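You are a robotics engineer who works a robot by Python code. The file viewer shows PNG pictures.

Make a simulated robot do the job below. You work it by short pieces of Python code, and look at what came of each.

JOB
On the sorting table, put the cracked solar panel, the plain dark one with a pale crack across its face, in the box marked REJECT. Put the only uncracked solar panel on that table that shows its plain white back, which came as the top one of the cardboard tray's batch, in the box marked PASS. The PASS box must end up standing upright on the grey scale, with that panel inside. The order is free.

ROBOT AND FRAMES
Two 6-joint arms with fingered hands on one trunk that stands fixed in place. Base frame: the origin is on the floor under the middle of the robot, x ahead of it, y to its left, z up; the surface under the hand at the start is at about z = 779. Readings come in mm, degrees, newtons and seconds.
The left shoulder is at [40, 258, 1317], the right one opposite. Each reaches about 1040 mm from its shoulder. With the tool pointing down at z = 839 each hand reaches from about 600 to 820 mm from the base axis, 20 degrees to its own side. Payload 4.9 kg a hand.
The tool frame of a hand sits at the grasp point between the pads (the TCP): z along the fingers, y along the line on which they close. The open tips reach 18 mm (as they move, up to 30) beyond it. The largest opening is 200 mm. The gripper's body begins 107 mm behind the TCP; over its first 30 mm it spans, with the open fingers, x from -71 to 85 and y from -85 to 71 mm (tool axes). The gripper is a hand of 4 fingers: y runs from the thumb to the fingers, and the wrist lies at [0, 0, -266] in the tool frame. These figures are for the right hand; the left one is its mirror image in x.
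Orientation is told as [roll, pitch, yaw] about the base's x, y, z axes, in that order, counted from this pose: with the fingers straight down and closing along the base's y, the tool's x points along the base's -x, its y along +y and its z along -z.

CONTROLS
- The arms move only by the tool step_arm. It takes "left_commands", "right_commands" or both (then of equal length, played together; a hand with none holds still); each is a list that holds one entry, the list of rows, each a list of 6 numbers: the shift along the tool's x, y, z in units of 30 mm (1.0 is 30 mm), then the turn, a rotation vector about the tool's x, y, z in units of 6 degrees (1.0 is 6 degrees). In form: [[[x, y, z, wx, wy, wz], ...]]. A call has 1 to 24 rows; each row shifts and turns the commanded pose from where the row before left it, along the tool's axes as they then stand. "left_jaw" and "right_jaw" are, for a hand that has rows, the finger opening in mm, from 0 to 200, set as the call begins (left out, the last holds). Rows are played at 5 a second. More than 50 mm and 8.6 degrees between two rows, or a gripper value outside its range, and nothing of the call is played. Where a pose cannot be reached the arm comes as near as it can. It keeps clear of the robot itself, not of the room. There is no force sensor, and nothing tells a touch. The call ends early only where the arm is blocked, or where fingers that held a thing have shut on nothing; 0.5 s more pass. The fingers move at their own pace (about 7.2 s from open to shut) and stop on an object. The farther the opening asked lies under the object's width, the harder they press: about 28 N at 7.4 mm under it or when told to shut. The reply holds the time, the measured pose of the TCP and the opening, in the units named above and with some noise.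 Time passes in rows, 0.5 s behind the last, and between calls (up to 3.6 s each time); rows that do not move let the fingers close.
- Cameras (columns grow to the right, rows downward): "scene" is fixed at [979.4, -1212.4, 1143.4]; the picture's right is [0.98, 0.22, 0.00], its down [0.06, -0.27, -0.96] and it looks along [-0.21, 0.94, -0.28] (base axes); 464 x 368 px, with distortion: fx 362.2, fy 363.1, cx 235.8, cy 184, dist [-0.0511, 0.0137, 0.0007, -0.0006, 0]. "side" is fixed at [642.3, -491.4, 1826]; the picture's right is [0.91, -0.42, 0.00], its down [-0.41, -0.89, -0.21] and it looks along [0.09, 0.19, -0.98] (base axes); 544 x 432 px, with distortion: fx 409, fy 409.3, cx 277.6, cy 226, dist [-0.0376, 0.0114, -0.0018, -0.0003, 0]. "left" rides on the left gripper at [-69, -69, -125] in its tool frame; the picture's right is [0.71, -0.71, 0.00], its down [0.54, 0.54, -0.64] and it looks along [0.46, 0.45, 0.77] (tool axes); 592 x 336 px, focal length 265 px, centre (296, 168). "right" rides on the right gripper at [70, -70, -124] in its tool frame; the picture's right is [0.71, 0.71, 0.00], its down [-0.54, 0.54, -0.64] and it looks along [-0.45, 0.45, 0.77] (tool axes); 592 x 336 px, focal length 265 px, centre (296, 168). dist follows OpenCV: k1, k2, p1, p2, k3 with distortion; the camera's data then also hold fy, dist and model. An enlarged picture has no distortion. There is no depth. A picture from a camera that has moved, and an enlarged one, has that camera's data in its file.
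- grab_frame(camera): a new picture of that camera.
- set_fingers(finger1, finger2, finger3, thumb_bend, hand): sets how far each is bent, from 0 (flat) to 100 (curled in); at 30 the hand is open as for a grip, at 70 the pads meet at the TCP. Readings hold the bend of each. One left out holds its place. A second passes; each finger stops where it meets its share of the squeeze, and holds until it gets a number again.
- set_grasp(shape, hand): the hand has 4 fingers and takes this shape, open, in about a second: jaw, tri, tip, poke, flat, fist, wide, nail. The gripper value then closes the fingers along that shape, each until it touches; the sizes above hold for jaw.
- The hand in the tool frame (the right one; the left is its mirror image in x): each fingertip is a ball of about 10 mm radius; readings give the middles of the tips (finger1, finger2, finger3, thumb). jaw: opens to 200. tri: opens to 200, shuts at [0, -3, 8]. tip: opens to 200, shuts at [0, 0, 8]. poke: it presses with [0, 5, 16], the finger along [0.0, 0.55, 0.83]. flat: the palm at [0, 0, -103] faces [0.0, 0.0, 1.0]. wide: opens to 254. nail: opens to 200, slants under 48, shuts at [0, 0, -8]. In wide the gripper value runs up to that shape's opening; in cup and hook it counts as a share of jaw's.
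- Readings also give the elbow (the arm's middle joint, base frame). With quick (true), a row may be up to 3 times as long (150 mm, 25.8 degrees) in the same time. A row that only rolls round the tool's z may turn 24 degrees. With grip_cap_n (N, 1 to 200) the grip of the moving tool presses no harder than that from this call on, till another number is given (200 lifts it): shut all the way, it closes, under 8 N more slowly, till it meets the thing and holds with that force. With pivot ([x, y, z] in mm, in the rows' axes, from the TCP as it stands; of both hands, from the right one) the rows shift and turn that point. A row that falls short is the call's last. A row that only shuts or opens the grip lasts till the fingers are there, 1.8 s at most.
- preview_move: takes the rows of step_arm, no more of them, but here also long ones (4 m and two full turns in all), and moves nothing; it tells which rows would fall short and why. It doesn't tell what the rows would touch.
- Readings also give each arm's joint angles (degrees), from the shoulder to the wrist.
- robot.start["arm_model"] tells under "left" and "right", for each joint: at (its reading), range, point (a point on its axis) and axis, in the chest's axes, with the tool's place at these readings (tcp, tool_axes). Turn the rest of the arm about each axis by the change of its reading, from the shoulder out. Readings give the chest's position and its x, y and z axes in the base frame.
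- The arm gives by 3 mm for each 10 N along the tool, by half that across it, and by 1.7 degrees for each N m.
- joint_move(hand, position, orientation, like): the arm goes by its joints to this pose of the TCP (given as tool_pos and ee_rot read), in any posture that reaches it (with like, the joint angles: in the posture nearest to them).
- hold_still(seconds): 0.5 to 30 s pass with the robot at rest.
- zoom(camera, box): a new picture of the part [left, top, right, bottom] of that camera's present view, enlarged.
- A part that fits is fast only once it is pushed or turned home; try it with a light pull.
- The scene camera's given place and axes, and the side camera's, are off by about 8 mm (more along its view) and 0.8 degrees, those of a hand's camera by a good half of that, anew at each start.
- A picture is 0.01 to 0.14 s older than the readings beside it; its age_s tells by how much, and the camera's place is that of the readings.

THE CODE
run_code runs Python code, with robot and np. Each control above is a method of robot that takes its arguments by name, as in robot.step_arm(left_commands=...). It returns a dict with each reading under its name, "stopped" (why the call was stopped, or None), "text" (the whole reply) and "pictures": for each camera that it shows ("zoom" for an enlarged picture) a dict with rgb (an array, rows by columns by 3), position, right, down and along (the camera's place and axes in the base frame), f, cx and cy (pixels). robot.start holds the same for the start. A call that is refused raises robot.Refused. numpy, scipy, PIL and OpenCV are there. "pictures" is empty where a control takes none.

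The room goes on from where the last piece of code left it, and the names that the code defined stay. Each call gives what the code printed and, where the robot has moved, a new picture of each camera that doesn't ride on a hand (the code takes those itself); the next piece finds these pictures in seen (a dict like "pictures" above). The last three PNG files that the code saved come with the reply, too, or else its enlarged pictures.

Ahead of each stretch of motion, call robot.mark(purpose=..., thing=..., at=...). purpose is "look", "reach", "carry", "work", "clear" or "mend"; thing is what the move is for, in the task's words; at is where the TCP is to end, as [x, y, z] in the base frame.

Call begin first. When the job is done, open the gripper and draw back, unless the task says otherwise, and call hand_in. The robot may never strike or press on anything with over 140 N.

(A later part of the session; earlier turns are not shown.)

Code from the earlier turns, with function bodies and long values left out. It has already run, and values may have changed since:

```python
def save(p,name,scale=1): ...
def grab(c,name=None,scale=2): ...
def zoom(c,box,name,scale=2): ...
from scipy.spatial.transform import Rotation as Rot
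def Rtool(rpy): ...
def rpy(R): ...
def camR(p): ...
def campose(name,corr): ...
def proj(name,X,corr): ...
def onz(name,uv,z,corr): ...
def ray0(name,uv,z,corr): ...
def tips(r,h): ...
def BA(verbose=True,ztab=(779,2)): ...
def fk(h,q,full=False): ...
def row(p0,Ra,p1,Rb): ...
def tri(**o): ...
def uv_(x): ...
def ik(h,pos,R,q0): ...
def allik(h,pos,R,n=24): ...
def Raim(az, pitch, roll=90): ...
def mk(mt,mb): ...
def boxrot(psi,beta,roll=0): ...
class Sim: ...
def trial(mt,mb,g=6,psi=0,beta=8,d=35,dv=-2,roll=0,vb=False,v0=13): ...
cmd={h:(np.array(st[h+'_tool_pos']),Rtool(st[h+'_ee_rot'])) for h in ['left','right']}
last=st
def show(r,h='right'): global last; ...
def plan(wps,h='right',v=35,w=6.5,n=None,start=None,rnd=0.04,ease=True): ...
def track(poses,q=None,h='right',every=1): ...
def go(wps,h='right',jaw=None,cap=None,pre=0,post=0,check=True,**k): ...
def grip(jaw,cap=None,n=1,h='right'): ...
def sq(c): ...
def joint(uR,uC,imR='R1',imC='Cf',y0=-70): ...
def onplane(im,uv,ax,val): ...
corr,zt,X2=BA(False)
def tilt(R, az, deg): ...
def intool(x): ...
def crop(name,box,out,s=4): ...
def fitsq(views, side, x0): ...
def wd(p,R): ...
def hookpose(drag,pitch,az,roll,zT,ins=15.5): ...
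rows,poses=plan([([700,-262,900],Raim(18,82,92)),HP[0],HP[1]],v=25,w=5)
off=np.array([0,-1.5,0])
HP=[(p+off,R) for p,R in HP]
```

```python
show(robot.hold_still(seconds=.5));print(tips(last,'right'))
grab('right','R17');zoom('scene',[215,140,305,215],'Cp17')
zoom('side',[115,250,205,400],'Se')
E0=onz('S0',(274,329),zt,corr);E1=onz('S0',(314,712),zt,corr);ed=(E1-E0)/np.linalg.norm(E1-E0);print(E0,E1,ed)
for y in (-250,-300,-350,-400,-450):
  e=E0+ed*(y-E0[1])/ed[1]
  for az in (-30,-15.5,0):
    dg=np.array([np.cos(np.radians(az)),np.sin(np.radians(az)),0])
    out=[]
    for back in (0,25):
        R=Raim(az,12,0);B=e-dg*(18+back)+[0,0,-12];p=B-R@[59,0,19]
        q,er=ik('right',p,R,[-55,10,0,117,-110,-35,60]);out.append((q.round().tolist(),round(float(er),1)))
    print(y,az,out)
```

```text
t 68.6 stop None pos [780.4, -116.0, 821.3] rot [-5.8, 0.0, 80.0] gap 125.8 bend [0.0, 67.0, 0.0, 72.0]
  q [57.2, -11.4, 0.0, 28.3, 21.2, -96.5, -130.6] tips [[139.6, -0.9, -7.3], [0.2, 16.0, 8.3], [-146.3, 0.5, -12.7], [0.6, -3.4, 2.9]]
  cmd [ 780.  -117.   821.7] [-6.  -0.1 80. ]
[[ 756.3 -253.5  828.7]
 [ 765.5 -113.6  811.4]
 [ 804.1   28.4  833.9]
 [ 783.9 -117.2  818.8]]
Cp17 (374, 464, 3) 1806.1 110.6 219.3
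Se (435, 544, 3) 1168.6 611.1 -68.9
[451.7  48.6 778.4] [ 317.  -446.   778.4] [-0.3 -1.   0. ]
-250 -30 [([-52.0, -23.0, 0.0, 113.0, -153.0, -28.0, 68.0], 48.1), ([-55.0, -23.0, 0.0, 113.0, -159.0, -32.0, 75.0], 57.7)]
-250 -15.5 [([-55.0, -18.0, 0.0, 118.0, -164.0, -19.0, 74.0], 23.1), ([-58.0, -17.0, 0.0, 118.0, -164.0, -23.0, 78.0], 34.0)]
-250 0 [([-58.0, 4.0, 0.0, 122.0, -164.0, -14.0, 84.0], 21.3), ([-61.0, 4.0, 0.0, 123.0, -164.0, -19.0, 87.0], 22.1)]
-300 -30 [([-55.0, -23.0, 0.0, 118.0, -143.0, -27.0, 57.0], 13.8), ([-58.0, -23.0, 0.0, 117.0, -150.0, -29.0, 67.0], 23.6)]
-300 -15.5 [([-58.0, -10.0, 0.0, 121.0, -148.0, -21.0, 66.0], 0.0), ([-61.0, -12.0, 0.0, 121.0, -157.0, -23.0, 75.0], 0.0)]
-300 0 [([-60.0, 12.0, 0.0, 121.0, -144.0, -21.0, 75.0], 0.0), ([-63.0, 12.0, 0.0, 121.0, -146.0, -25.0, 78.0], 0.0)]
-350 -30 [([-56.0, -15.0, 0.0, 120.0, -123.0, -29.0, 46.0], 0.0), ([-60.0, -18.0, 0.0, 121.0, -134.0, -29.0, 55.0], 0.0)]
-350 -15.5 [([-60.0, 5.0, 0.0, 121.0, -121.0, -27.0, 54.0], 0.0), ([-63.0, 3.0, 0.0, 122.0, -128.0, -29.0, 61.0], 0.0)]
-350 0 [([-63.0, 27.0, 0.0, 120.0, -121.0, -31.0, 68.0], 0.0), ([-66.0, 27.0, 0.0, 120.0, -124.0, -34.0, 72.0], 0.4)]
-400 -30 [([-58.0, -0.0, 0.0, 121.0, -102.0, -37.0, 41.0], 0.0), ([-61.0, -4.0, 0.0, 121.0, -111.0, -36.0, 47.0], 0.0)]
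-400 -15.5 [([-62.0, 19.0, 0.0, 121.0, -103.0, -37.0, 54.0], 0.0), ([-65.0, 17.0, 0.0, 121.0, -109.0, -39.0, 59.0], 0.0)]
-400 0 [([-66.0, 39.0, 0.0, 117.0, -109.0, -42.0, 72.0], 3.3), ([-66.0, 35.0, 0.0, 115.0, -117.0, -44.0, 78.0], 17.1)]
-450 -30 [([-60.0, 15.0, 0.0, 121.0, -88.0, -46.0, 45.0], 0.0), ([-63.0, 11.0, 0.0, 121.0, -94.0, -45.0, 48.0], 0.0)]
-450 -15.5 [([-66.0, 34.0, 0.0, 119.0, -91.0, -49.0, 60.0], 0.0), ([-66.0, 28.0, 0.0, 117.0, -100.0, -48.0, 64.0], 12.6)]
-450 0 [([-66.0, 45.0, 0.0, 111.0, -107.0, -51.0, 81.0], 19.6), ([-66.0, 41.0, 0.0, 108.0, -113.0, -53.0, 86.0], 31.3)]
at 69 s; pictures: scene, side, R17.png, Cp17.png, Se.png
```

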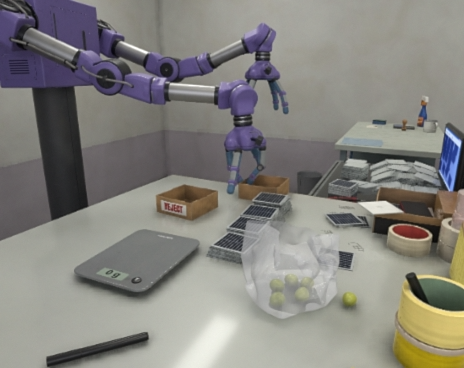

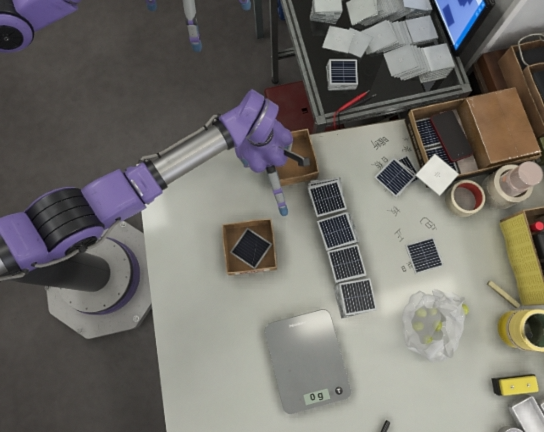

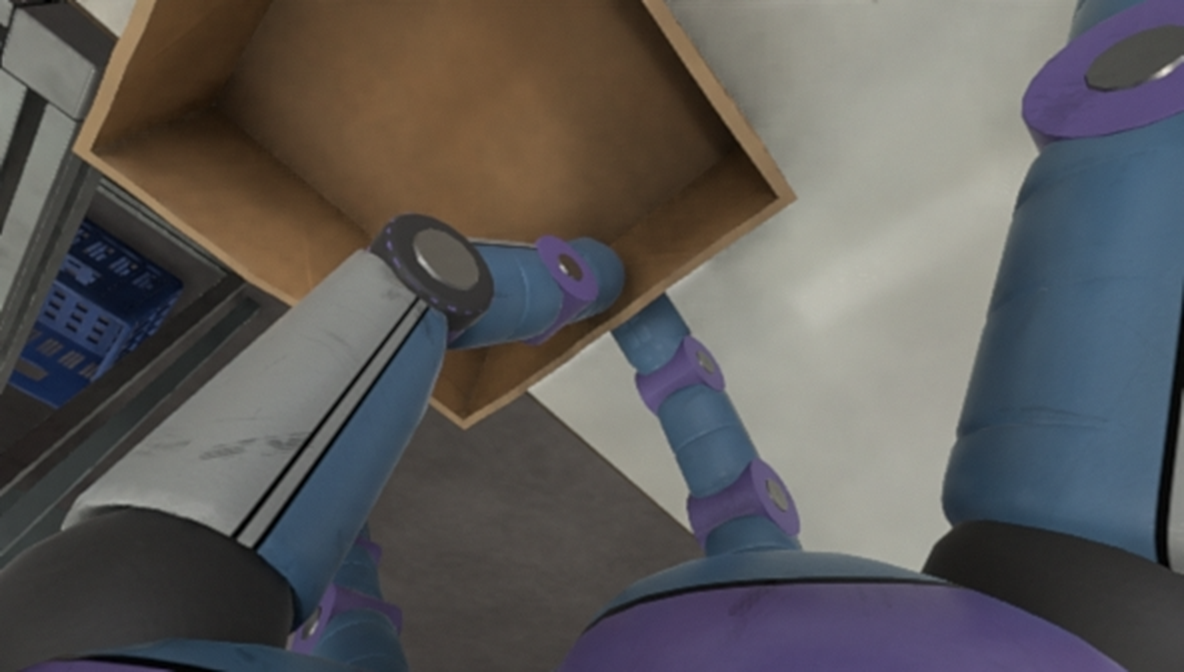

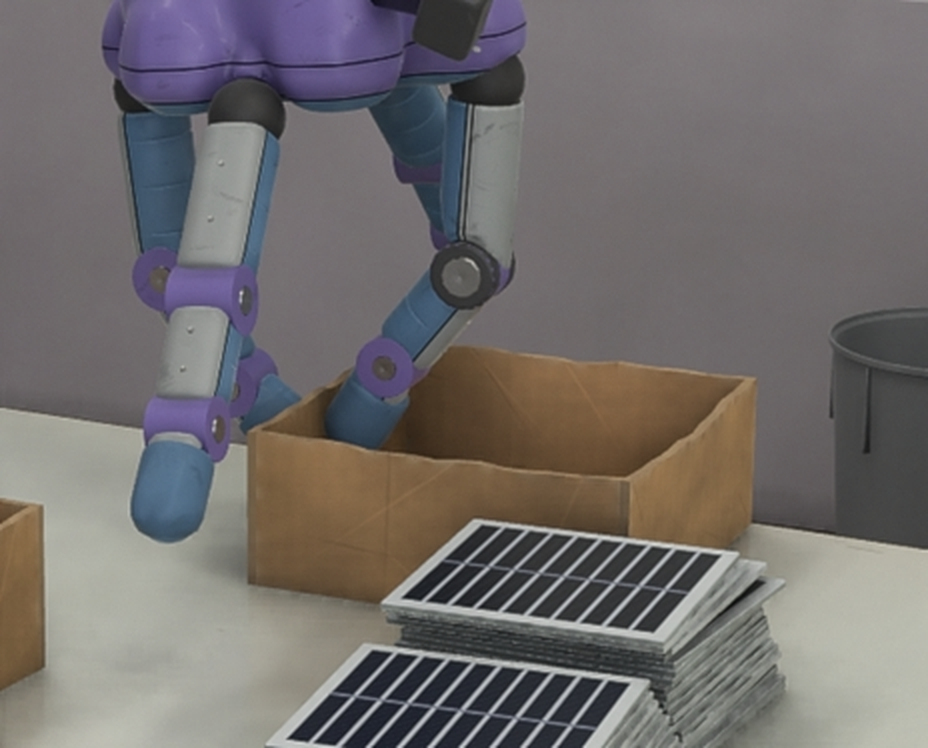

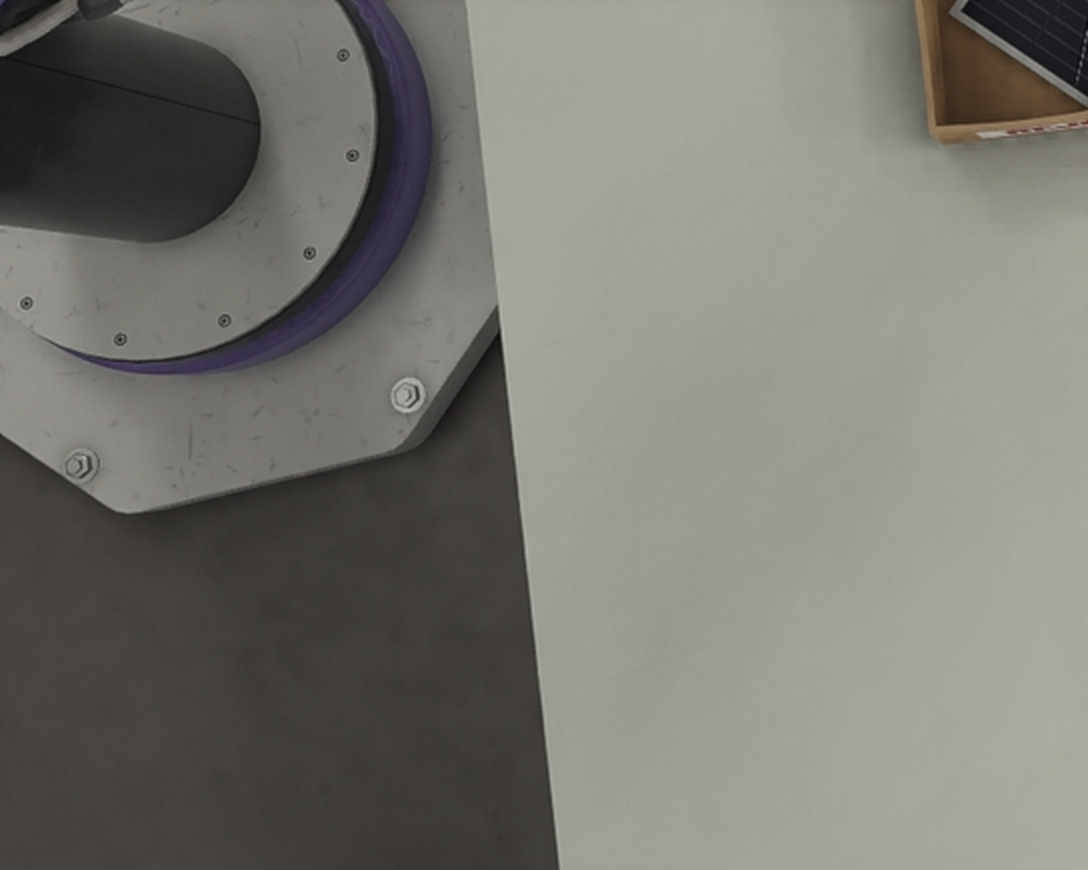

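```python
E0=onz('Se',(467,0),zt,corr);E1=onz('Se',(560,869),zt,corr);ed=(E1-E0)/np.linalg.norm(E1-E0);print(E0,E1,np.degrees(np.arctan2(ed[1],ed[0])))
b,e=fitsq({'R17':[(73,150),(464,430),(796,198),None],'Cp17':[(756,378),None,(248,430),(626,480)]},125,[835,-125,828]);print(b,e,sq(b))
def D(az): return np.array([np.cos(np.radians(az)),np.sin(np.radians(az)),0])
def Rz(a): return Rot.from_euler('z',a,degrees=True).as_matrix()
p0,Ra=cmd['right'];bc,byaw=sq(b)
for ye,az in [(-370,-20),(-410,-24),(-450,-28)]:
    e=E0+ed*(ye-E0[1])/ed[1];Kc=e-28*D(az);cen=Kc+88.4*D(az);cen[2]=bc[2]
    rot=(az-45)-byaw;p1=cen+Rz(rot)@(p0-bc);R1=Rz(rot)@Ra
    print('---',ye,az,p1)
    rows,poses=plan([(p0+[-12,3,20],Ra),([600,-95,850],Rz(-8)@Ra),([450,-180,850],Rz(-35)@Ra),(p1+[0,0,25],R1),(p1,R1)],v=35);q=track(poses,every=4)
    R=Raim(az,12,0);B=Kc-15*D(az)+[0,0,-12];p2=B-R@[59,0,19]
    rows,poses=plan([(p1+[0,0,60],R1),([*(Kc[:2]+[20,0]),905],Raim(az-8,50,10)),(p2+[-5,0,25],Raim(az,20,0)),(p2,R)],start=poses[-1]);q=track(poses,q,every=3)
```

```text
291.5 -549.2  778.4] -104.96875664067834
[[ 909.2  -75.5  829.1]
 [ 787.3  -48.   828.3]
 [ 759.8 -170.   828. ]
 [ 881.7 -197.4  828.8]] 7.03484736885898 (array([ 834.5, -122.7,  828.6]), np.float64(-12.69812916146155))
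--- -370 -20 [ 367.4 -344.   821.7]
0 [ 771.1 -115.4  829.4] [-6.  -0.1 79.8] [  53.2  -11.9    0.    36.4   22.6 -102.  -128.4] 0.0
4 [ 654.7 -101.2  847.3] [-6.  -0.1 74.6] [  29.2  -19.4    0.    77.1   25.1 -126.4 -115.9] 0.0
6 [ 590.8 -103.3  849.8] [-6.  -0.1 69.7] [  19.5  -23.     0.    90.7   24.5 -132.8 -111.6] 6.6
7 [ 561.4 -117.   850. ] [-6.  -0.1 65. ] [  15.4  -23.     0.    96.8   26.2 -136.  -107.2] 10.8
8 [ 532.5 -133.2  850. ] [-6.  -0.1 59.9] [  11.1  -23.     0.   102.7   27.3 -138.7 -102.7] 12.3
9 [ 503.7 -149.6  850. ] [-6.  -0.1 54.7] [   7.   -23.     0.   108.4   28.2 -140.8  -98.4] 12.7
10 [ 475.3 -166.4  850. ] [-6.  -0.1 49.5] [   2.8  -23.     0.   113.7   28.6 -142.4  -94.4] 11.8
11 [ 450.8 -187.   849.8] [-6.  -0.1 45. ] [  -1.1  -23.     0.   118.5   27.8 -142.7  -91.9] 6.1
12 [ 433.2 -214.   849.3] [-6.  -0.1 41.5] [  -3.8  -20.     0.   122.1   31.7 -145.   -86.9] 0.0
16 [ 375.1 -328.7  842.9] [-6.  -0.1 29.3] [ -12.5   19.     0.   129.9   75.8 -149.6  -47.1] 0.0
18 [ 367.4 -344.   821.7] [-6.  -0.1 27.7] [ -15.6   24.     0.   128.5   71.5 -138.7  -51.1] 0.0
0 [ 367.3 -344.   834.9] [-6.  -0.1 27.7] [ -14.9   25.3    0.   129.8   75.5 -141.9  -47.4] 0.0
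3 [ 362.3 -346.5  884.9] [-8.2 -5.6 21.6] [ -17.6   39.4    0.   138.2   80.6 -134.1  -34.1] 0.0
6 [ 351.2 -351.8  892.7] [-10.9 -18.3   8.6] [ -30.    56.     0.   144.    61.1 -105.6  -21.5] 10.6
7 [ 347.5 -353.5  895.2] [-11.2 -22.6   4.2] [ -31.7   52.1    0.   144.    54.2 -104.2  -19.7] 22.3
8 [ 343.8 -355.3  897.7] [-11.1 -27.   -0.4] [ -33.5   44.9    0.   144.    45.2 -103.1  -20.2] 32.5
9 [ 340.1 -357.1  900.2] [-10.6 -31.3  -5.1] [-35.8  34.5   0.  144.   33.  -99.8 -24. ] 40.6
10 [ 336.2 -358.7  902.3] [ -9.6 -35.6 -10. ] [-39.3  22.1   0.  144.   17.6 -91.6 -30.6] 45.5
11 [ 330.9 -359.5  901. ] [ -8.4 -40.4 -13.8] [-45.8  12.6   0.  144.    1.7 -76.3 -36. ] 44.7
12 [ 323.  -358.8  893.3] [ -7.2 -46.1 -15.2] [-54.4  10.6   0.  144.  -11.8 -59.4 -34.3] 33.9
13 [ 314.  -357.3  883. ] [ -6.  -52.3 -15.8] [-61.2  11.1   0.  144.  -23.7 -47.8 -27.8] 15.0
15 [ 296.4 -354.5  861.8] [ -2.7 -64.7 -17.9] [-66.    4.7   0.  136.7 -61.9 -27.5  -3.9] 5.8
16 [ 291.3 -353.4  848.5] [ -0.8 -70.8 -19.3] [-66.    3.3   0.  130.5 -94.6 -25.4  27.4] 2.1
18 [ 293.  -353.1  828. ] [  0. -78. -20.] [ -62.5    1.8    0.   121.6 -120.5  -31.5   55.4] 0.0
--- -410 -24 [ 358.4 -386.   821.7]
0 [ 770.8 -115.4  829.2] [-6.  -0.1 79.8] [  53.1  -11.9    0.    36.6   22.7 -102.  -128.4] 0.0
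4 [ 652.8 -101.   847.4] [-6.  -0.1 74.5] [  28.9  -19.5    0.    77.6   25.1 -126.6 -115.8] 0.0
6 [ 588.3 -104.6  849.8] [-6.  -0.1 69.3] [  19.2  -23.     0.    91.3   24.7 -133.1 -111.2] 7.0
7 [ 558.5 -118.7  850. ] [-6.  -0.1 64.5] [  14.9  -23.     0.    97.4   26.3 -136.3 -106.7] 11.0
8 [ 529.2 -135.1  850. ] [-6.  -0.1 59.3] [  10.7  -23.     0.   103.4   27.4 -139.  -102.2] 12.4
9 [ 499.9 -151.8  850. ] [-6.  -0.1 54. ] [   6.4  -23.     0.   109.1   28.2 -141.1  -97.8] 12.7
10 [ 471.6 -169.2  850. ] [-6.  -0.1 48.9] [   2.2  -23.     0.   114.4   28.5 -142.5  -94. ] 11.1
11 [ 448.6 -191.5  849.8] [-6.  -0.1 44.4] [  -1.6  -23.     0.   119.    27.3 -142.5  -91.8] 3.8
12 [ 432.5 -220.   849.3] [-6.  -0.1 40.9] [  -3.7  -18.2    0.   122.3   34.6 -146.6  -84.3] 0.0
16 [ 377.7 -342.6  847.1] [-6.  -0.1 28.2] [ -12.2   24.5    0.   129.5   79.4 -147.2  -44.4] 0.0
19 [ 358.4 -386.   821.7] [-6.  -0.1 23.7] [ -19.5   41.7    0.   128.    76.6 -123.9  -47. ] 0.0
0 [ 358.4 -386.1  834.9] [-6.  -0.1 23.7] [ -19.2   44.5    0.   129.3   79.6 -124.5  -44.4] 0.0
3 [ 353.2 -387.9  884.9] [-8.2 -5.6 17.6] [-31.   88.1   0.  137.6  78.9 -84.4 -28.1] 0.0
4 [ 349.4 -389.3  887.6] [-9.4 -9.8 13.3] [-33.4  90.    0.  139.8  72.6 -82.8 -18.7] 8.2
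5 [ 345.6 -390.6  890.1] [-10.3 -14.    9. ] [-35.8  90.    0.  142.   65.9 -83.6  -9.2] 14.4
6 [ 341.8 -392.   892.7] [-10.9 -18.3   4.6] [-38.6  90.    0.  144.   59.1 -84.7   0.3] 18.4
7 [ 338.  -393.3  895.2] [-11.2 -22.6   0.2] [-41.1  89.9   0.  144.   53.2 -84.2   7.5] 24.1
8 [ 334.1 -394.7  897.7] [-11.1 -27.   -4.4] [-44.2  89.9   0.  144.   46.5 -84.   15.3] 31.4
9 [ 330.3 -396.   900.2] [-10.6 -31.3  -9.1] [-48.   89.8   0.  144.   38.9 -84.3  23.9] 38.3
10 [ 326.4 -397.3  902.3] [ -9.6 -35.6 -14. ] [-47.2  66.3   0.  144.   28.5 -89.5  12.2] 43.6
11 [ 321.  -397.7  901. ] [ -8.4 -40.4 -17.8] [-50.4  46.4   0.  144.   10.4 -84.5   0.9] 43.5
12 [ 313.2 -396.6  893.3] [ -7.2 -46.1 -19.2] [-57.7  38.2   0.  144.   -8.4 -72.5  -0.5] 32.8
13 [ 304.3 -394.9  883. ] [ -6.  -52.3 -19.8] [-63.8  34.    0.  144.  -23.  -63.4   2.5] 13.8
14 [ 295.4 -393.2  872.6] [ -4.6 -58.5 -20.6] [-66.   23.7   0.  142.  -37.3 -51.8   0.7] 5.2
15 [ 286.9 -391.5  861.8] [ -2.7 -64.7 -21.9] [-66.   14.3   0.  136.2 -58.4 -39.7   8.1] 10.3
16 [ 281.9 -390.3  848.5] [ -0.8 -70.8 -23.3] [-66.   10.8   0.  129.9 -83.2 -35.6  28.7] 5.6
18 [ 283.6 -389.9  828. ] [  0. -78. -24.] [ -63.     7.7    0.   121.5 -106.2  -38.2   51. ] 0.0
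--- -450 -28 [ 349.3 -428.2  821.7]
0 [ 770.5 -115.3  829. ] [-6.  -0.1 79.8] [  53.   -12.     0.    36.7   22.7 -102.1 -128.4] 0.0
4 [ 651.  -100.9  847.5] [-6.  -0.1 74.4] [  28.6  -19.7    0.    78.    25.  -126.8 -115.7] 0.0
6 [ 585.8 -105.8  849.8] [-6.  -0.1 68.9] [  18.8  -23.     0.    91.8   24.8 -133.4 -110.8] 7.3
7 [ 555.7 -120.3  850. ] [-6.  -0.1 64. ] [  14.5  -23.     0.    98.    26.4 -136.6 -106.3] 11.1
8 [ 526.  -136.9  850. ] [-6.  -0.1 58.7] [  10.2  -23.     0.   104.    27.5 -139.2 -101.7] 12.5
9 [ 496.4 -153.8  850. ] [-6.  -0.1 53.4] [   5.9  -23.     0.   109.7   28.3 -141.3  -97.3] 12.6
10 [ 468.4 -172.1  850. ] [-6.  -0.1 48.2] [   1.7  -23.     0.   115.    28.4 -142.5  -93.6] 10.3
11 [ 446.7 -195.9  849.8] [-6.  -0.1 43.9] [  -2.   -23.     0.   119.6   26.8 -142.3  -91.8] 1.4
12 [ 431.7 -225.6  849.4] [-6.  -0.1 40.4] [  -3.7  -16.6    0.   122.6   37.3 -148.   -81.9] 0.0
16 [ 380.3 -351.8  847.7] [-6.  -0.1 27.5] [ -12.1   27.7    0.   128.9   80.6 -144.6  -43.9] 0.0
20 [ 349.3 -428.2  821.7] [-6.  -0.1 19.7] [ -26.5   63.1    0.   126.7   79.3 -102.1  -44.9] 0.0
0 [ 349.3 -428.2  834.9] [-6.  -0.1 19.7] [-27.6  69.4   0.  128.   81.4 -98.  -43. ] 0.0
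1 [ 349.  -428.2  858.3] [-6.1 -0.4 19.4] [-33.   90.    0.  130.1  84.1 -80.6 -38.9] 2.2
2 [ 347.4 -428.6  878.5] [-6.9 -2.1 17.5] [-30.7  90.    0.  132.   85.3 -84.3 -34. ] 13.1
3 [ 344.  -429.5  884.9] [-8.2 -5.6 13.6] [-31.4  90.    0.  134.2  81.1 -84.9 -26. ] 23.0
4 [ 340.1 -430.4  887.6] [-9.4 -9.8  9.3] [-33.4  90.    0.  136.7  74.8 -85.3 -16.5] 30.9
5 [ 336.2 -431.3  890.1] [-10.3 -14.    5. ] [-35.9  90.    0.  139.3  67.9 -86.2  -6.4] 36.7
6 [ 332.3 -432.3  892.7] [-10.9 -18.3   0.6] [-38.9  90.    0.  141.8  60.7 -87.9   4. ] 40.1
7 [ 328.4 -433.2  895.2] [-11.2 -22.6  -3.8] [-42.4  90.    0.  144.   53.5 -90.   14.4] 41.0
8 [ 324.5 -434.1  897.7] [-11.1 -27.   -8.4] [-45.5  89.9   0.  144.   47.3 -90.2  22.2] 41.4
9 [ 320.6 -435.1  900.2] [-10.6 -31.3 -13.1] [-49.2  89.9   0.  144.   40.3 -90.8  30.7] 42.2
10 [ 316.6 -435.9  902.3] [ -9.6 -35.6 -18. ] [-53.6  89.9   0.  144.   32.6 -92.2  39.8] 42.4
11 [ 311.2 -436.   901. ] [ -8.4 -40.4 -21.8] [-60.1  89.9   0.  144.   22.  -94.   49.6] 39.9
12 [ 303.5 -434.6  893.3] [ -7.2 -46.1 -23.2] [-66.   79.7   0.  144.    5.3 -92.7  47.7] 29.0
13 [ 294.7 -432.6  883. ] [ -6.  -52.3 -23.8] [-66.   53.6   0.  144.  -14.5 -80.   26.3] 13.0
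14 [ 285.9 -430.6  872.6] [ -4.6 -58.5 -24.6] [-66.   34.6   0.  140.9 -32.7 -64.3  15.1] 13.3
15 [ 277.6 -428.7  861.8] [ -2.7 -64.7 -25.9] [-66.   23.1   0.  135.4 -52.9 -51.3  18.1] 15.5
16 [ 272.7 -427.3  848.5] [ -0.8 -70.8 -27.3] [-66.   18.    0.  129.2 -73.9 -45.6  32.3] 9.3
18 [ 274.4 -426.8  828. ] [  0. -78. -28.] [-63.4  13.8   0.  121.2 -94.1 -45.6  49.7] 0.0
at 69 s; pictures: none, as the robot has not moved
```

```python
def Bpose(Kc,az,sB,hB,pitch,t=0,roll=0,daz=0):
    # pose that puts the straight finger1's tip at sB along the diagonal from the near corner, hB over the table
    R=Raim(az+daz,pitch,roll);B=Kc+sB*D(az)+t*D(az+90)+[0,0,hB];return B-R@[59,0,19],R
for ye in (-350,-380,-410,-440):
  for az in (-22,-28,-34):
    e=E0+ed*(ye-E0[1])/ed[1];Kc=e-27*D(az);out=[]
    for s_,h_,pi in [(11,-12,12),(-14,-13,10),(-14,30,5),(-12,62,2),(40,70,10)]:
        q,er=ik('right',*Bpose(Kc,az,s_,h_,pi),[-55,10,0,117,-110,-35,60]);out.append((q[[0,1,4]].round().astype(int).tolist(),round(float(er))))
    print(ye,az,out)
```

```text
-350 -22 [([-58, -4, -120], 0), ([-61, -7, -134], 0), ([-64, -9, -141], 0), ([-65, -10, -145], 0), ([-60, -2, -101], 0)]
-350 -28 [([-56, -12, -121], 0), ([-59, -15, -135], 0), ([-62, -18, -145], 0), ([-64, -20, -152], 0), ([-58, -13, -108], 0)]
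-350 -34 [([-55, -19, -122], 0), ([-57, -22, -136], 0), ([-60, -23, -144], 8), ([-62, -23, -148], 15), ([-57, -23, -116], 0)]
-380 -22 [([-59, 5, -108], 0), ([-62, 1, -121], 0), ([-64, 1, -126], 0), ([-66, 0, -128], 2), ([-61, 12, -87], 0)]
-380 -28 [([-57, -3, -108], 0), ([-60, -7, -122], 0), ([-63, -9, -130], 0), ([-65, -10, -134], 0), ([-59, 0, -90], 0)]
-380 -34 [([-55, -10, -109], 0), ([-58, -14, -123], 0), ([-61, -18, -133], 0), ([-63, -20, -139], 0), ([-57, -10, -95], 0)]
-410 -22 [([-60, 14, -99], 0), ([-63, 10, -110], 0), ([-66, 10, -114], 0), ([-66, 9, -116], 9), ([-64, 26, -77], 0)]
-410 -28 [([-58, 6, -98], 0), ([-61, 2, -111], 0), ([-64, 1, -117], 0), ([-66, 0, -119], 0), ([-61, 14, -79], 0)]
-410 -34 [([-56, -2, -98], 0), ([-59, -6, -111], 0), ([-61, -8, -119], 0), ([-63, -10, -123], 0), ([-58, 4, -81], 0)]
-440 -22 [([-62, 22, -91], 0), ([-64, 18, -102], 0), ([-66, 18, -105], 7), ([-66, 17, -106], 17), ([-66, 37, -69], 5)]
-440 -28 [([-60, 15, -90], 0), ([-62, 10, -101], 0), ([-65, 10, -105], 0), ([-66, 10, -106], 4), ([-64, 29, -69], 0)]
-440 -34 [([-57, 7, -89], 0), ([-60, 2, -101], 0), ([-62, 1, -107], 0), ([-64, 1, -109], 0), ([-60, 17, -71], 0)]
at 69 s; pictures: none, as the robot has not moved
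```

```python
ye,az=-400,-29
e=E0+ed*(ye-E0[1])/ed[1];Kc=e-29*D(az);cen=Kc+88.4*D(az);cen[2]=bc[2]
rot=(az-45)-byaw;p1=cen+Rz(rot)@(p0-bc);R1=Rz(rot)@Ra;print(Kc,p1,rpy(R1))
W=[(p0+[-22,2,68],Ra),([600,-205,895],Rz(-22)@Ra),([430,-325,890],Rz(-52)@Ra),(p1+[0,0,40],R1),(p1+[0,0,18],R1)]
rows,poses=plan(W,v=30,w=5);q=track(poses,every=4)
robot.mark(purpose='carry',thing='PASS box',at=p1.round().tolist())
go([(p0+[-6,1,22],Ra)],n=3)
grab('right','R18');zoom('scene',[215,140,305,215],'Cp18')
```

```text
[ 306.  -385.9  778.4] [ 362.2 -378.2  821.7] [-6.  -0.1 18.7]
0 [ 776.5 -116.7  832.4] [-6.  -0.1 80. ] [  55.   -11.7    0.    33.8   22.5 -100.7 -129.1] 0.0
4 [ 718.  -137.8  890.8] [-6.  -0.1 74.4] [  41.3  -13.     0.    65.8   33.2 -127.6 -113.9] 0.0
8 [ 619.9 -193.9  894.2] [-6.  -0.1 60.7] [  25.8  -11.4    0.    92.    45.  -147.4  -92.8] 0.0
12 [ 526.2 -257.1  892.8] [-6.  -0.1 45. ] [  12.7   -4.8    0.   110.8   63.9 -164.   -65.2] 5.5
13 [ 503.1 -273.4  892.2] [-6.  -0.1 40.9] [   8.9   -2.     0.   115.1   66.5 -164.   -60.5] 11.2
14 [ 480.  -289.7  891.5] [-6.  -0.1 36.8] [   5.2    2.3    0.   119.1   71.3 -164.   -54.3] 15.6
15 [ 457.  -306.   890.6] [-6.  -0.1 32.8] [   1.5    9.2    0.   122.7   79.6 -164.   -45.6] 17.3
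16 [ 434.3 -322.4  888.1] [-6.  -0.1 29. ] [  -1.6   16.9    0.   125.6   88.6 -164.   -36.1] 13.7
17 [ 412.5 -338.9  882.1] [-6.  -0.1 25.7] [  -4.3   22.3    0.   127.5   93.9 -164.   -29. ] 4.7
20 [ 365.2 -375.9  848.2] [-6.  -0.1 19.1] [ -15.8   39.6    0.   129.8   83.1 -134.2  -36. ] 0.0
21 [ 362.2 -378.2  839.7] [-6.  -0.1 18.7] [ -16.9   39.8    0.   129.3   81.  -131.6  -37.5] 0.0
t 69.4 stop None pos [775.5, -116.0, 844.0] rot [-6.0, -0.1, 80.1] gap 125.7 bend [0.0, 67.0, 0.0, 72.0]
  q [54.1, -11.9, 0.0, 36.9, 23.7, -103.8, -128.0] tips [[139.6, -0.9, -7.3], [0.2, 16.0, 8.3], [-146.3, 0.5, -12.7], [0.6, -3.4, 2.9]]
  cmd [ 774.  -116.   843.7] [-6.  -0.1 80. ]
   ["right joints allow a turn about the tool's z of: [300.0, -40.0]"]
Cp18 (374, 464, 3) 1806.1 110.6 219.3
at 69 s; pictures: scene, side, R18.png, Cp18.png
```

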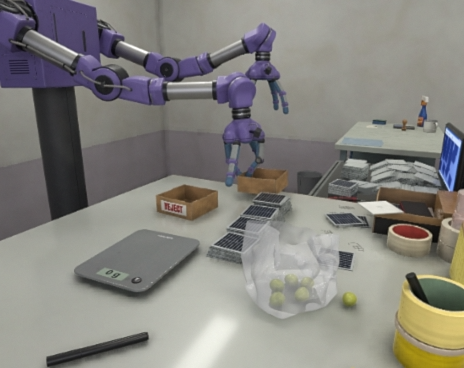

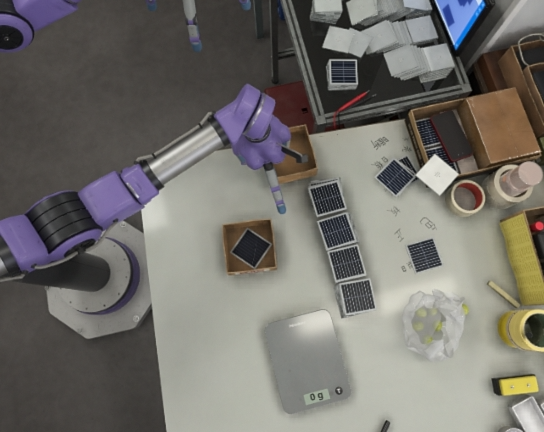

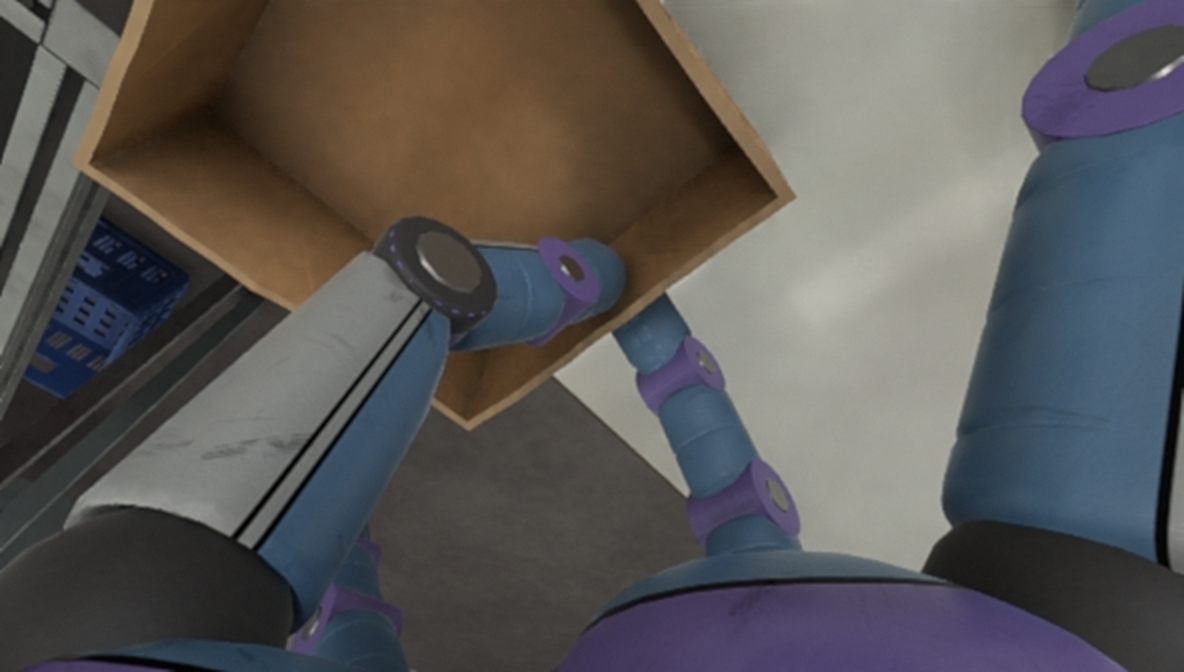

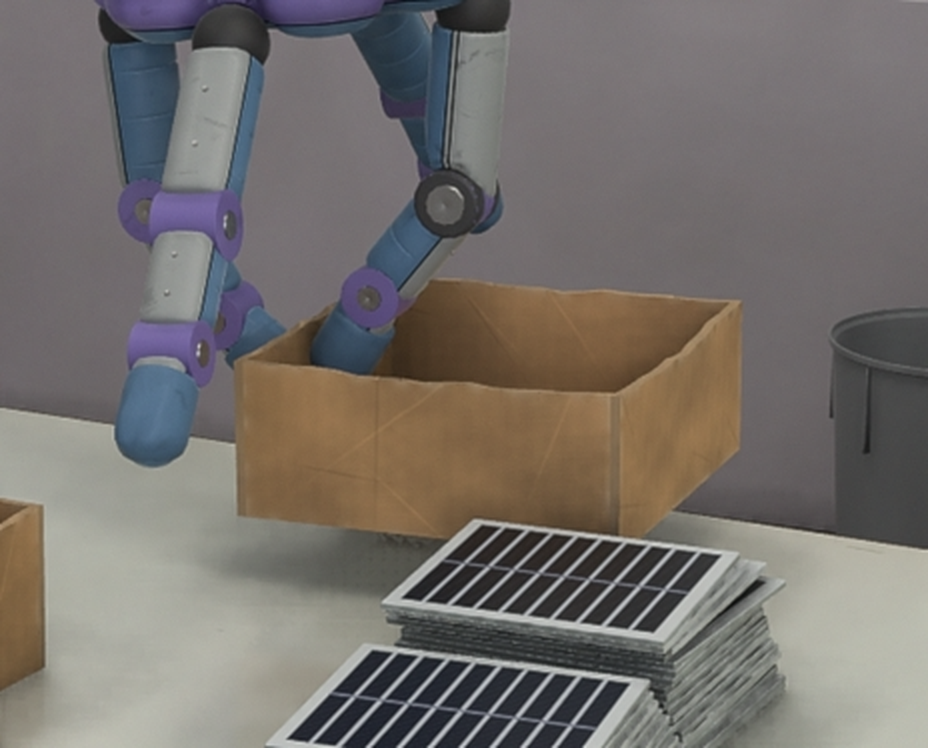

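```python
W=[(p0+[-25,2,68],Ra),([600,-205,890],tilt(Rz(-22)@Ra,0,4)),([450,-300,884],tilt(Rz(-52)@Ra,0,7)),(p1+[10,10,35],tilt(R1,0,1)),(p1+[0,0,16],R1)]
rows,poses=plan(W,v=30,w=5);q=track(poses,every=4)
robot.mark(purpose='carry',thing='PASS box',at=p1.round().tolist())
go(W,v=30,w=5)
grab('right','R19');zoom('scene',[20,180,140,275],'Cp19')
```

```text
0 [ 769.6 -115.9  853.7] [-6.  -0.1 80. ] [  52.4  -12.2    0.    41.4   25.  -107.6 -126.5] 0.0
4 [ 697.5 -148.4  889.8] [-7.4 -0.7 71.9] [  36.4  -13.2    0.    73.8   33.7 -130.1 -111.5] 0.0
8 [ 600.9 -204.8  889.7] [-9.3 -2.3 57.8] [  20.1  -11.4    0.    99.4   40.6 -142.4  -95.2] 0.0
12 [ 507.7 -263.5  886.3] [-9.6 -4.7 39.7] [   6.6   -3.9    0.   117.6   54.1 -151.7  -70.4] 0.0
16 [ 419.1 -327.1  873.1] [-8.  -4.3 24.4] [  -6.1   16.8    0.   128.7   76.4 -153.2  -41. ] 0.0
20 [ 362.2 -378.2  837.7] [-6.  -0.1 18.7] [ -17.    39.5    0.   129.1   80.5 -131.4  -37.9] 0.0
PREVIEW right hand would fall short: row 7, 8, 9, 10 (row 7: the arm would meet the robot's body; short by 13.0 mm and 2.0 degrees; another posture of the arm reaches the last pose)
right fingertips at the last pose, as now bent (base frame): [[229.0, -422.0, 845.0], [358.0, -364.0, 827.0], [500.0, -330.0, 851.0], [363.0, -381.0, 834.0]]
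Traceback (most recent call last):
  File "code49", line 5, in <module>
    go(W,v=30,w=5)
    ~~^^^^^^^^^^^^
  File "code18", line 47, in go
    if 'would fall short' in pv['text']: print('PREVIEW',pv['text']);raise RuntimeError('short')
                                                                     ^^^^^^^^^^^^^^^^^^^^^^^^^^^
RuntimeError: short
at 69 s; pictures: scene, side
```

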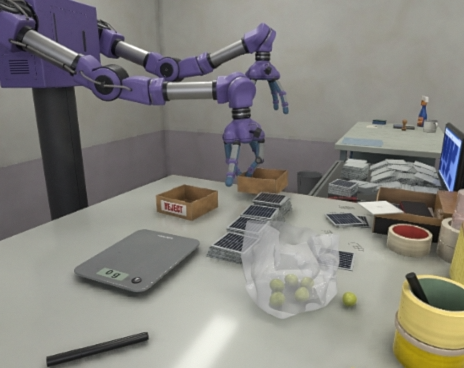

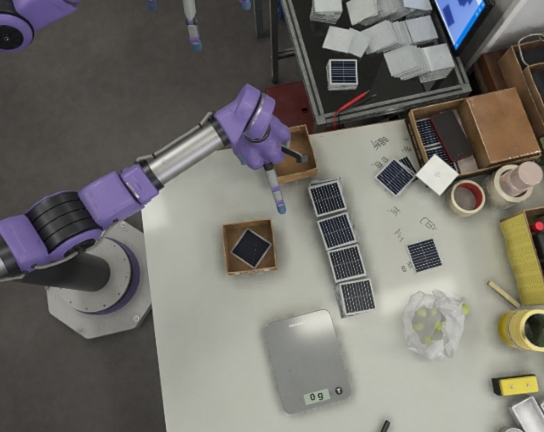

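```python
def pv(W,start=None):
    L=[start or cmd['right']]+[(np.array(p,float),R) for p,R in W]
    rows=[[float(x) for x in row(*a,*b)] for a,b in zip(L,L[1:])]
    return robot.preview_move(right_commands=[rows])['text'].split('\n')[0]
def route(ye,az):
    e=E0+ed*(ye-E0[1])/ed[1];Kc=e-29*D(az);cen=Kc+88.4*D(az);cen[2]=bc[2]
    rot=(az-45)-byaw;p1=cen+Rz(rot)@(p0-bc);R1=Rz(rot)@Ra
    W=[(p0+[-25,-3,72],Ra),([640,-265,893],tilt(Rz(-22)@Ra,0,4)),([460,-345,884],tilt(Rz(-52)@Ra,0,6)),(p1+[10,5,35],tilt(R1,0,1)),(p1+[0,0,16],R1)]
    W2=[(p1,R1),(p1+[5,0,32],R1),(p1+[50,0,72],tilt(Rz(-10)@R1,az,12)),Bpose(Kc,az,105,75,50,roll=8),Bpose(Kc,az,100,68,22),Bpose(Kc,az,35,66,8),Bpose(Kc,az,-12,62,2),Bpose(Kc,az,-14,30,5),Bpose(Kc,az,-14,-13,10),Bpose(Kc,az,11,-12,12)]
    return Kc,p1,R1,W,W2
for ye,az in [(-400,-29),(-420,-30)]:
    Kc,p1,R1,W,W2=route(ye,az);print(ye,az,pv(W+W2))
    rows,poses=plan(W+W2,v=30,w=6,rnd=.005);q=track(poses,every=4)
```

```text
-400 -29 right hand would fall short: row 9, 10 (row 9: the arm can't take that pose from this posture; short by 20.0 mm and 11.0 degrees; another posture of the arm reaches the last pose)
0 [ 769.8 -116.9  854.7] [-6.  -0.1 80. ] [  52.4  -12.1    0.    41.5   25.2 -107.8 -126.5] 0.0
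4 [ 711.7 -174.6  893.4] [-7.4 -0.7 71.7] [  38.6   -9.9    0.    71.4   36.4 -129.5 -112.3] 0.0
8 [ 636.5 -266.   892.8] [-9.4 -2.3 57.5] [  25.3   -1.     0.    93.2   50.3 -140.8  -94.1] 0.0
12 [ 528.3 -314.6  887.4] [-9.2 -4.2 39.5] [   9.9    8.4    0.   113.5   67.5 -151.6  -64.7] 0.0
16 [ 419.8 -357.9  871.5] [-7.6 -3.5 23.8] [  -6.6   27.7    0.   127.1   81.5 -145.7  -40.2] 0.0
20 [ 367.1 -378.2  849.4] [-6.1 -0.2 18.6] [ -15.6   40.3    0.   129.6   83.3 -133.7  -35.5] 0.0
24 [ 415.6 -390.9  895.9] [-13.4 -15.4   4.7] [ -15.4   42.1    0.   135.    67.4 -124.2  -24.2] 0.0
28 [ 426.5 -431.6  903. ] [ -9.7 -33.7 -11.8] [-37.6  90.    0.  138.3  44.5 -79.5  17.7] 2.0
29 [ 429.2 -441.7  904.8] [ -7.6 -38.  -16.7] [-39.9  90.    0.  138.3  38.5 -80.2  25.7] 4.9
30 [ 426.  -444.3  905.8] [ -6.4 -43.3 -19.4] [-44.2  90.    0.  139.2  29.6 -82.2  34.2] 4.5
32 [ 412.6 -440.7  906.9] [ -4.8 -54.9 -22.6] [-47.7  63.1   0.  140.2   3.9 -81.2  22.1] 0.0
36 [ 352.2 -411.5  906.4] [ -0. -77. -29.] [-57.4  13.3   0.  134.  -68.2 -43.5  17.4] 0.0
40 [ 282.4 -372.8  863.2] [  0.  -84.3 -29. ] [ -62.8   -4.2    0.   122.7 -121.1  -40.5   58.3] 0.0
43 [ 310.1 -388.2  828. ] [ -0. -78. -29.] [ -57.8    1.2    0.   121.2 -101.8  -36.5   41.3] 0.0
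-420 -30 right hand would fall short: row 9, 10, 11, 12, 13, 14, 15 (row 9: the arm can't take that pose from this posture; short by 41.0 mm and 23.0 degrees; another posture of the arm reaches the last pose)
0 [ 769.9 -116.9  854.6] [-6.  -0.1 80. ] [  52.4  -12.1    0.    41.5   25.2 -107.7 -126.5] 0.0
4 [ 712.8 -173.3  893.4] [-7.3 -0.7 71.9] [  38.8  -10.     0.    71.1   36.2 -129.3 -112.5] 0.0
8 [ 639.1 -264.1  892.9] [-9.4 -2.2 58. ] [  25.7   -1.2    0.    92.6   49.8 -140.5  -94.8] 0.0
12 [ 532.8 -312.6  887.6] [-9.3 -4.2 40.3] [  10.6    7.8    0.   112.7   66.8 -151.4  -66. ] 0.0
16 [ 427.9 -361.9  874.5] [-7.9 -3.9 24.5] [  -5.7   28.5    0.   126.4   81.4 -144.4  -41.7] 0.0
20 [ 358.5 -398.8  830.5] [-6.  -0.1 17.7] [ -19.8   47.7    0.   127.9   80.  -121.   -39.7] 0.0
24 [ 408.5 -404.1  894.6] [-13.5 -12.    6.5] [ -15.5   48.2    0.   133.8   73.2 -123.4  -23.6] 0.0
27 [ 416.1 -434.7  899.9] [-12.1 -25.7  -5. ] [-34.1  90.    0.  136.7  56.  -80.2   4.7] 5.1
28 [ 418.6 -444.9  901.6] [-10.9 -30.1  -9.2] [-36.1  90.    0.  136.9  50.  -80.3  12.3] 10.7
29 [ 421.1 -455.1  903.4] [ -9.3 -34.5 -13.7] [-38.4  90.    0.  137.   43.8 -80.7  20.1] 14.8
30 [ 423.4 -464.9  905.1] [ -7.2 -38.8 -18.5] [-40.8  90.    0.  137.   37.6 -81.5  28.2] 17.2
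31 [ 418.8 -465.6  905.9] [ -6.3 -44.2 -20.6] [-45.6  90.    0.  138.2  28.  -83.8  37. ] 15.7
32 [ 412.2 -463.7  906.5] [ -5.6 -50.  -22.1] [-51.1  90.    0.  139.2  18.1 -86.9  45.5] 10.8
33 [ 405.6 -461.8  907. ] [ -4.6 -55.7 -23.8] [-56.3  89.9   0.  139.5   9.2 -90.2  53.3] 3.3
36 [ 369.8 -445.3  907.3] [ -0.  -72.4 -30. ] [-55.8  32.8   0.  135.7 -43.8 -60.2  20.1] 0.0
40 [ 276.4 -391.3  891.3] [ -0.  -87.1 -30. ] [ -64.8    0.2    0.   125.4 -115.4  -45.4   57.9] 0.0
44 [ 304.9 -407.8  828. ] [  0. -78. -30.] [-58.3   5.8   0.  121.2 -95.4 -40.3  41.3] 0.0
at 69 s; pictures: scene, side
```

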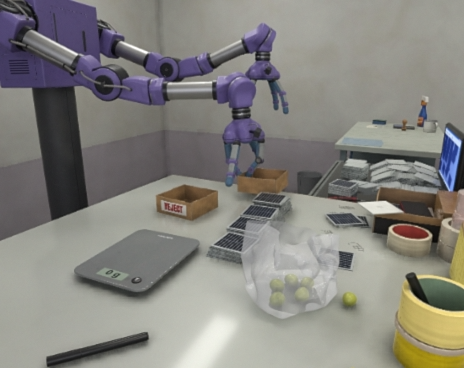

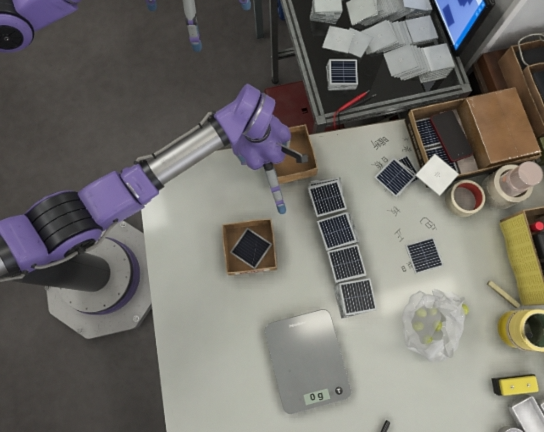

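```python
ye,az=-400,-29
Kc,p1,R1,W,W2=route(ye,az)
W2[3]=Bpose(Kc,az,95,75,50,roll=8,t=42);W2[4]=Bpose(Kc,az,90,68,22,t=25)
t=pv(W+W2);print(t)
if 'every row' in t:
    robot.mark(purpose='carry',thing='PASS box',at=p1.round().tolist())
    go(W,v=30,w=5)
    grab('right','R19');zoom('scene',[20,180,140,275],'Cp19')
```

```text
every row is in reach
t 74.0 stop None pos [361.6, -375.3, 835.8] rot [-5.8, -0.2, 18.9] gap 125.7 bend [0.0, 67.0, 0.0, 72.0]
  q [-17.3, 39.5, 0.0, 129.2, 80.2, -130.9, -38.3] tips [[139.6, -0.9, -7.3], [0.2, 16.0, 8.3], [-146.3, 0.5, -12.7], [0.6, -3.4, 2.9]]
  cmd [ 362.2 -378.2  837.7] [-6.  -0.1 18.7]
   ["right joints allow a turn about the tool's z of: [210.0, -130.0]"]
Cp19 (374, 464, 3) 1359.4 824.5 21.3
at 74 s; pictures: scene, side, R19.png, Cp19.png
```

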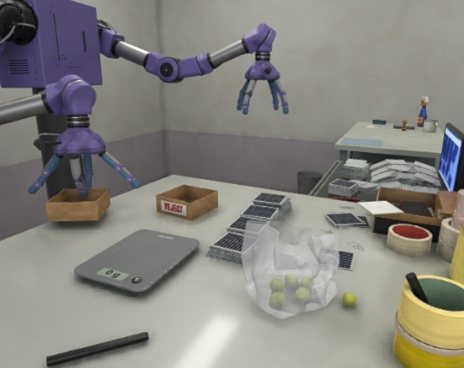

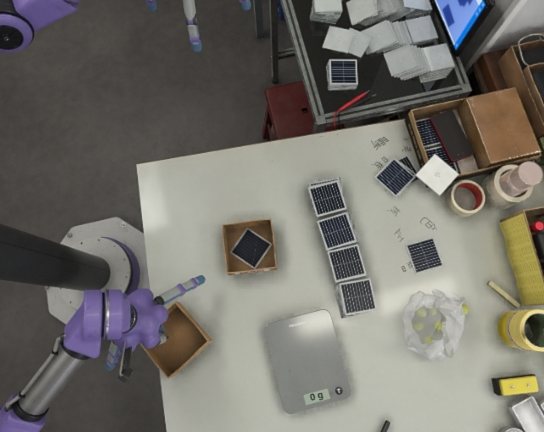

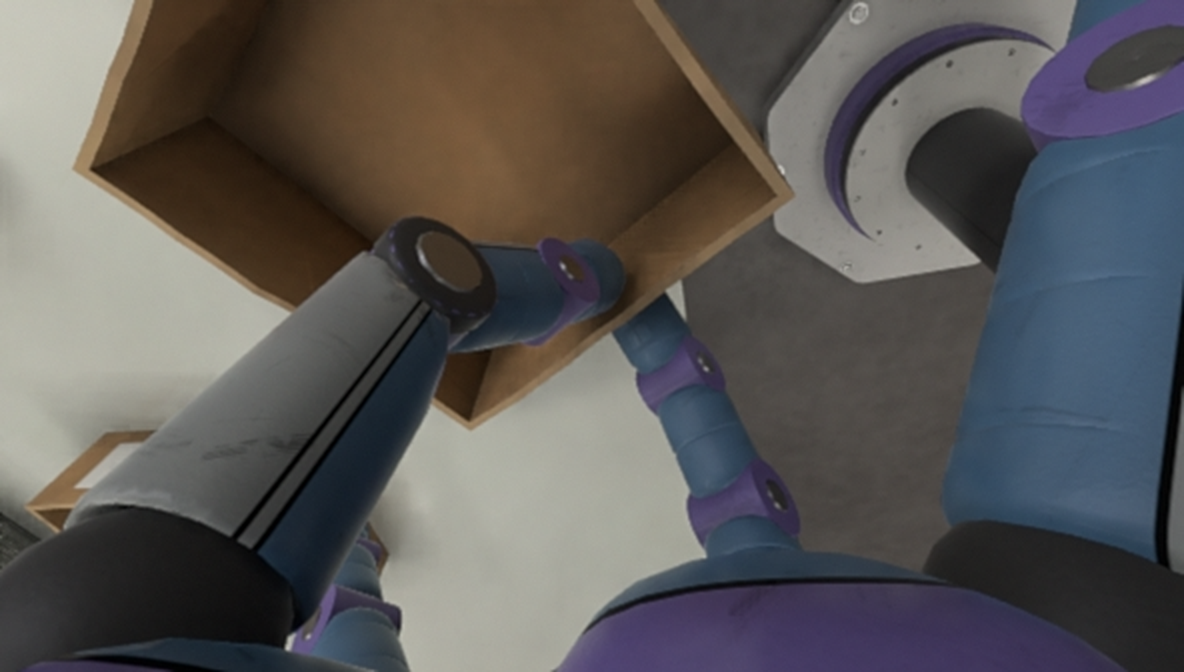

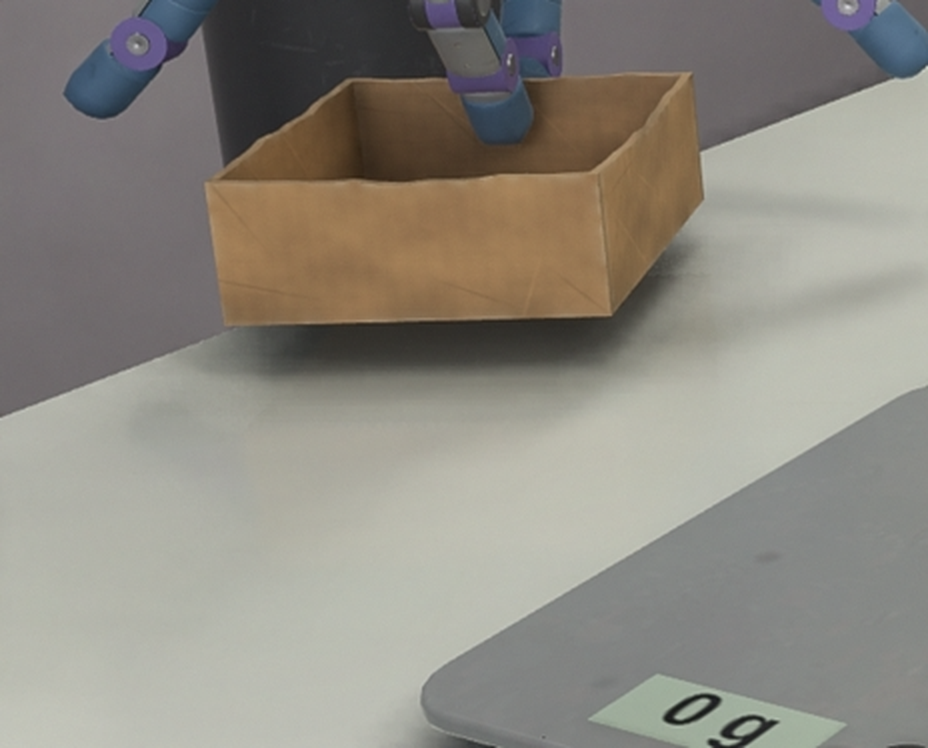

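```python
b,e=fitsq({'R19':[(74,168),(471,430),(796,194),None],'Cp19':[(598,174),(692,72),(349,78),(205,183)]},125,[385,-430,845]);print(b,e,sq(b))
def frame(b,near,far):
    c=b.mean(0);x=b[far]-b[near];x/=np.linalg.norm(x);n=np.cross(b[1]-b[0],b[2]-b[1]);n/=np.linalg.norm(n)*np.sign(n[2]);return c,np.array([x,np.cross(n,x),n]).T
c,Rb=frame(b,2,0);print(Rot.from_matrix(Rb).as_euler('ZYX',degrees=True))
def meas(): return np.array(last['right_tool_pos']),Rtool(last['right_ee_rot'])
pm,Rm=meas();cen=Kc+88.4*D(az);cen[2]=828.6
dR=Rz(az)@Rb.T;pt_=cen+dR@(pm-c);Rt_=dR@Rm;print(pt_,rpy(Rt_))
if np.linalg.norm(pt_-p1)<8:
    robot.mark(purpose='carry',thing='PASS box',at=pt_.round().tolist())
    go([(pt_,Rt_)],n=4)
    robot.mark(purpose='clear',thing='PASS box',at=(pt_+[5,0,35]).round().tolist())
    show(robot.set_fingers(finger2=62,thumb_bend=66,hand='right'))
    go([(pt_+[2,0,38],Rt_)],n=3)
    grab('right','R20');zoom('scene',[20,180,140,275],'Cp20');zoom('side',[130,295,230,385],'Sp20')
```

```text
[[ 461.4 -467.5  846.8]
 [ 423.4 -348.4  843.4]
 [ 304.3 -386.5  843.6]
 [ 342.4 -505.5  846.9]] 7.154560936657798 (array([ 382.9, -427. ,  845.2]), np.float64(17.723376195250445))
[-27.3  -1.   -1.1]
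[ 363.5 -376.3  820.7] [-4.3 -0.3 17.2]
t 75.1 stop None pos [365.1, -376.4, 820.5] rot [-4.5, -0.3, 17.4] gap 125.7 bend [0.0, 67.0, 0.0, 72.0]
  q [-17.2, 37.8, 0.0, 126.7, 78.5, -128.6, -40.2] tips [[139.6, -0.9, -7.3], [0.2, 16.0, 8.3], [-146.3, 0.5, -12.7], [-0.3, -2.1, 3.5]]
  cmd [ 363.5 -376.3  820.7] [-4.3 -0.3 17.2]
   ["right joints allow a turn about the tool's z of: [210.0, -130.0]"]
t 76.4 stop None pos [364.6, -377.0, 820.6] rot [-4.6, -0.3, 17.4] gap 125.2 bend [0.0, 63.0, 0.0, 66.0]
  q [-17.2, 37.6, 0.0, 126.7, 78.1, -128.5, -40.4] tips [[138.5, 0.2, -5.6], [-0.2, 27.9, 8.5], [-146.3, 0.5, -12.7], [0.6, -19.2, 7.7]]
  cmd [ 363.5 -376.3  820.7] [-4.3 -0.3 17.2]
t 77.4 stop None pos [366.7, -376.3, 859.0] rot [-4.6, -0.4, 17.4] gap 125.2 bend [0.0, 62.0, 0.0, 66.0]
  q [-15.4, 44.1, 0.0, 130.1, 87.5, -132.0, -32.6] tips [[138.5, 0.2, -5.6], [-0.3, 29.6, 8.6], [-146.3, 0.5, -12.7], [-0.1, -19.6, 8.3]]
  cmd [ 365.5 -376.3  858.7] [-4.3 -0.3 17.2]
   ["right joints allow a turn about the tool's z of: [200.0, -140.0]"]
Cp20 (374, 464, 3) 1359.4 824.5 21.3
Sp20 (435, 544, 3) 1939.6 738.8 -328.0
at 77 s; pictures: scene, side, R20.png, Cp20.png, Sp20.png
```

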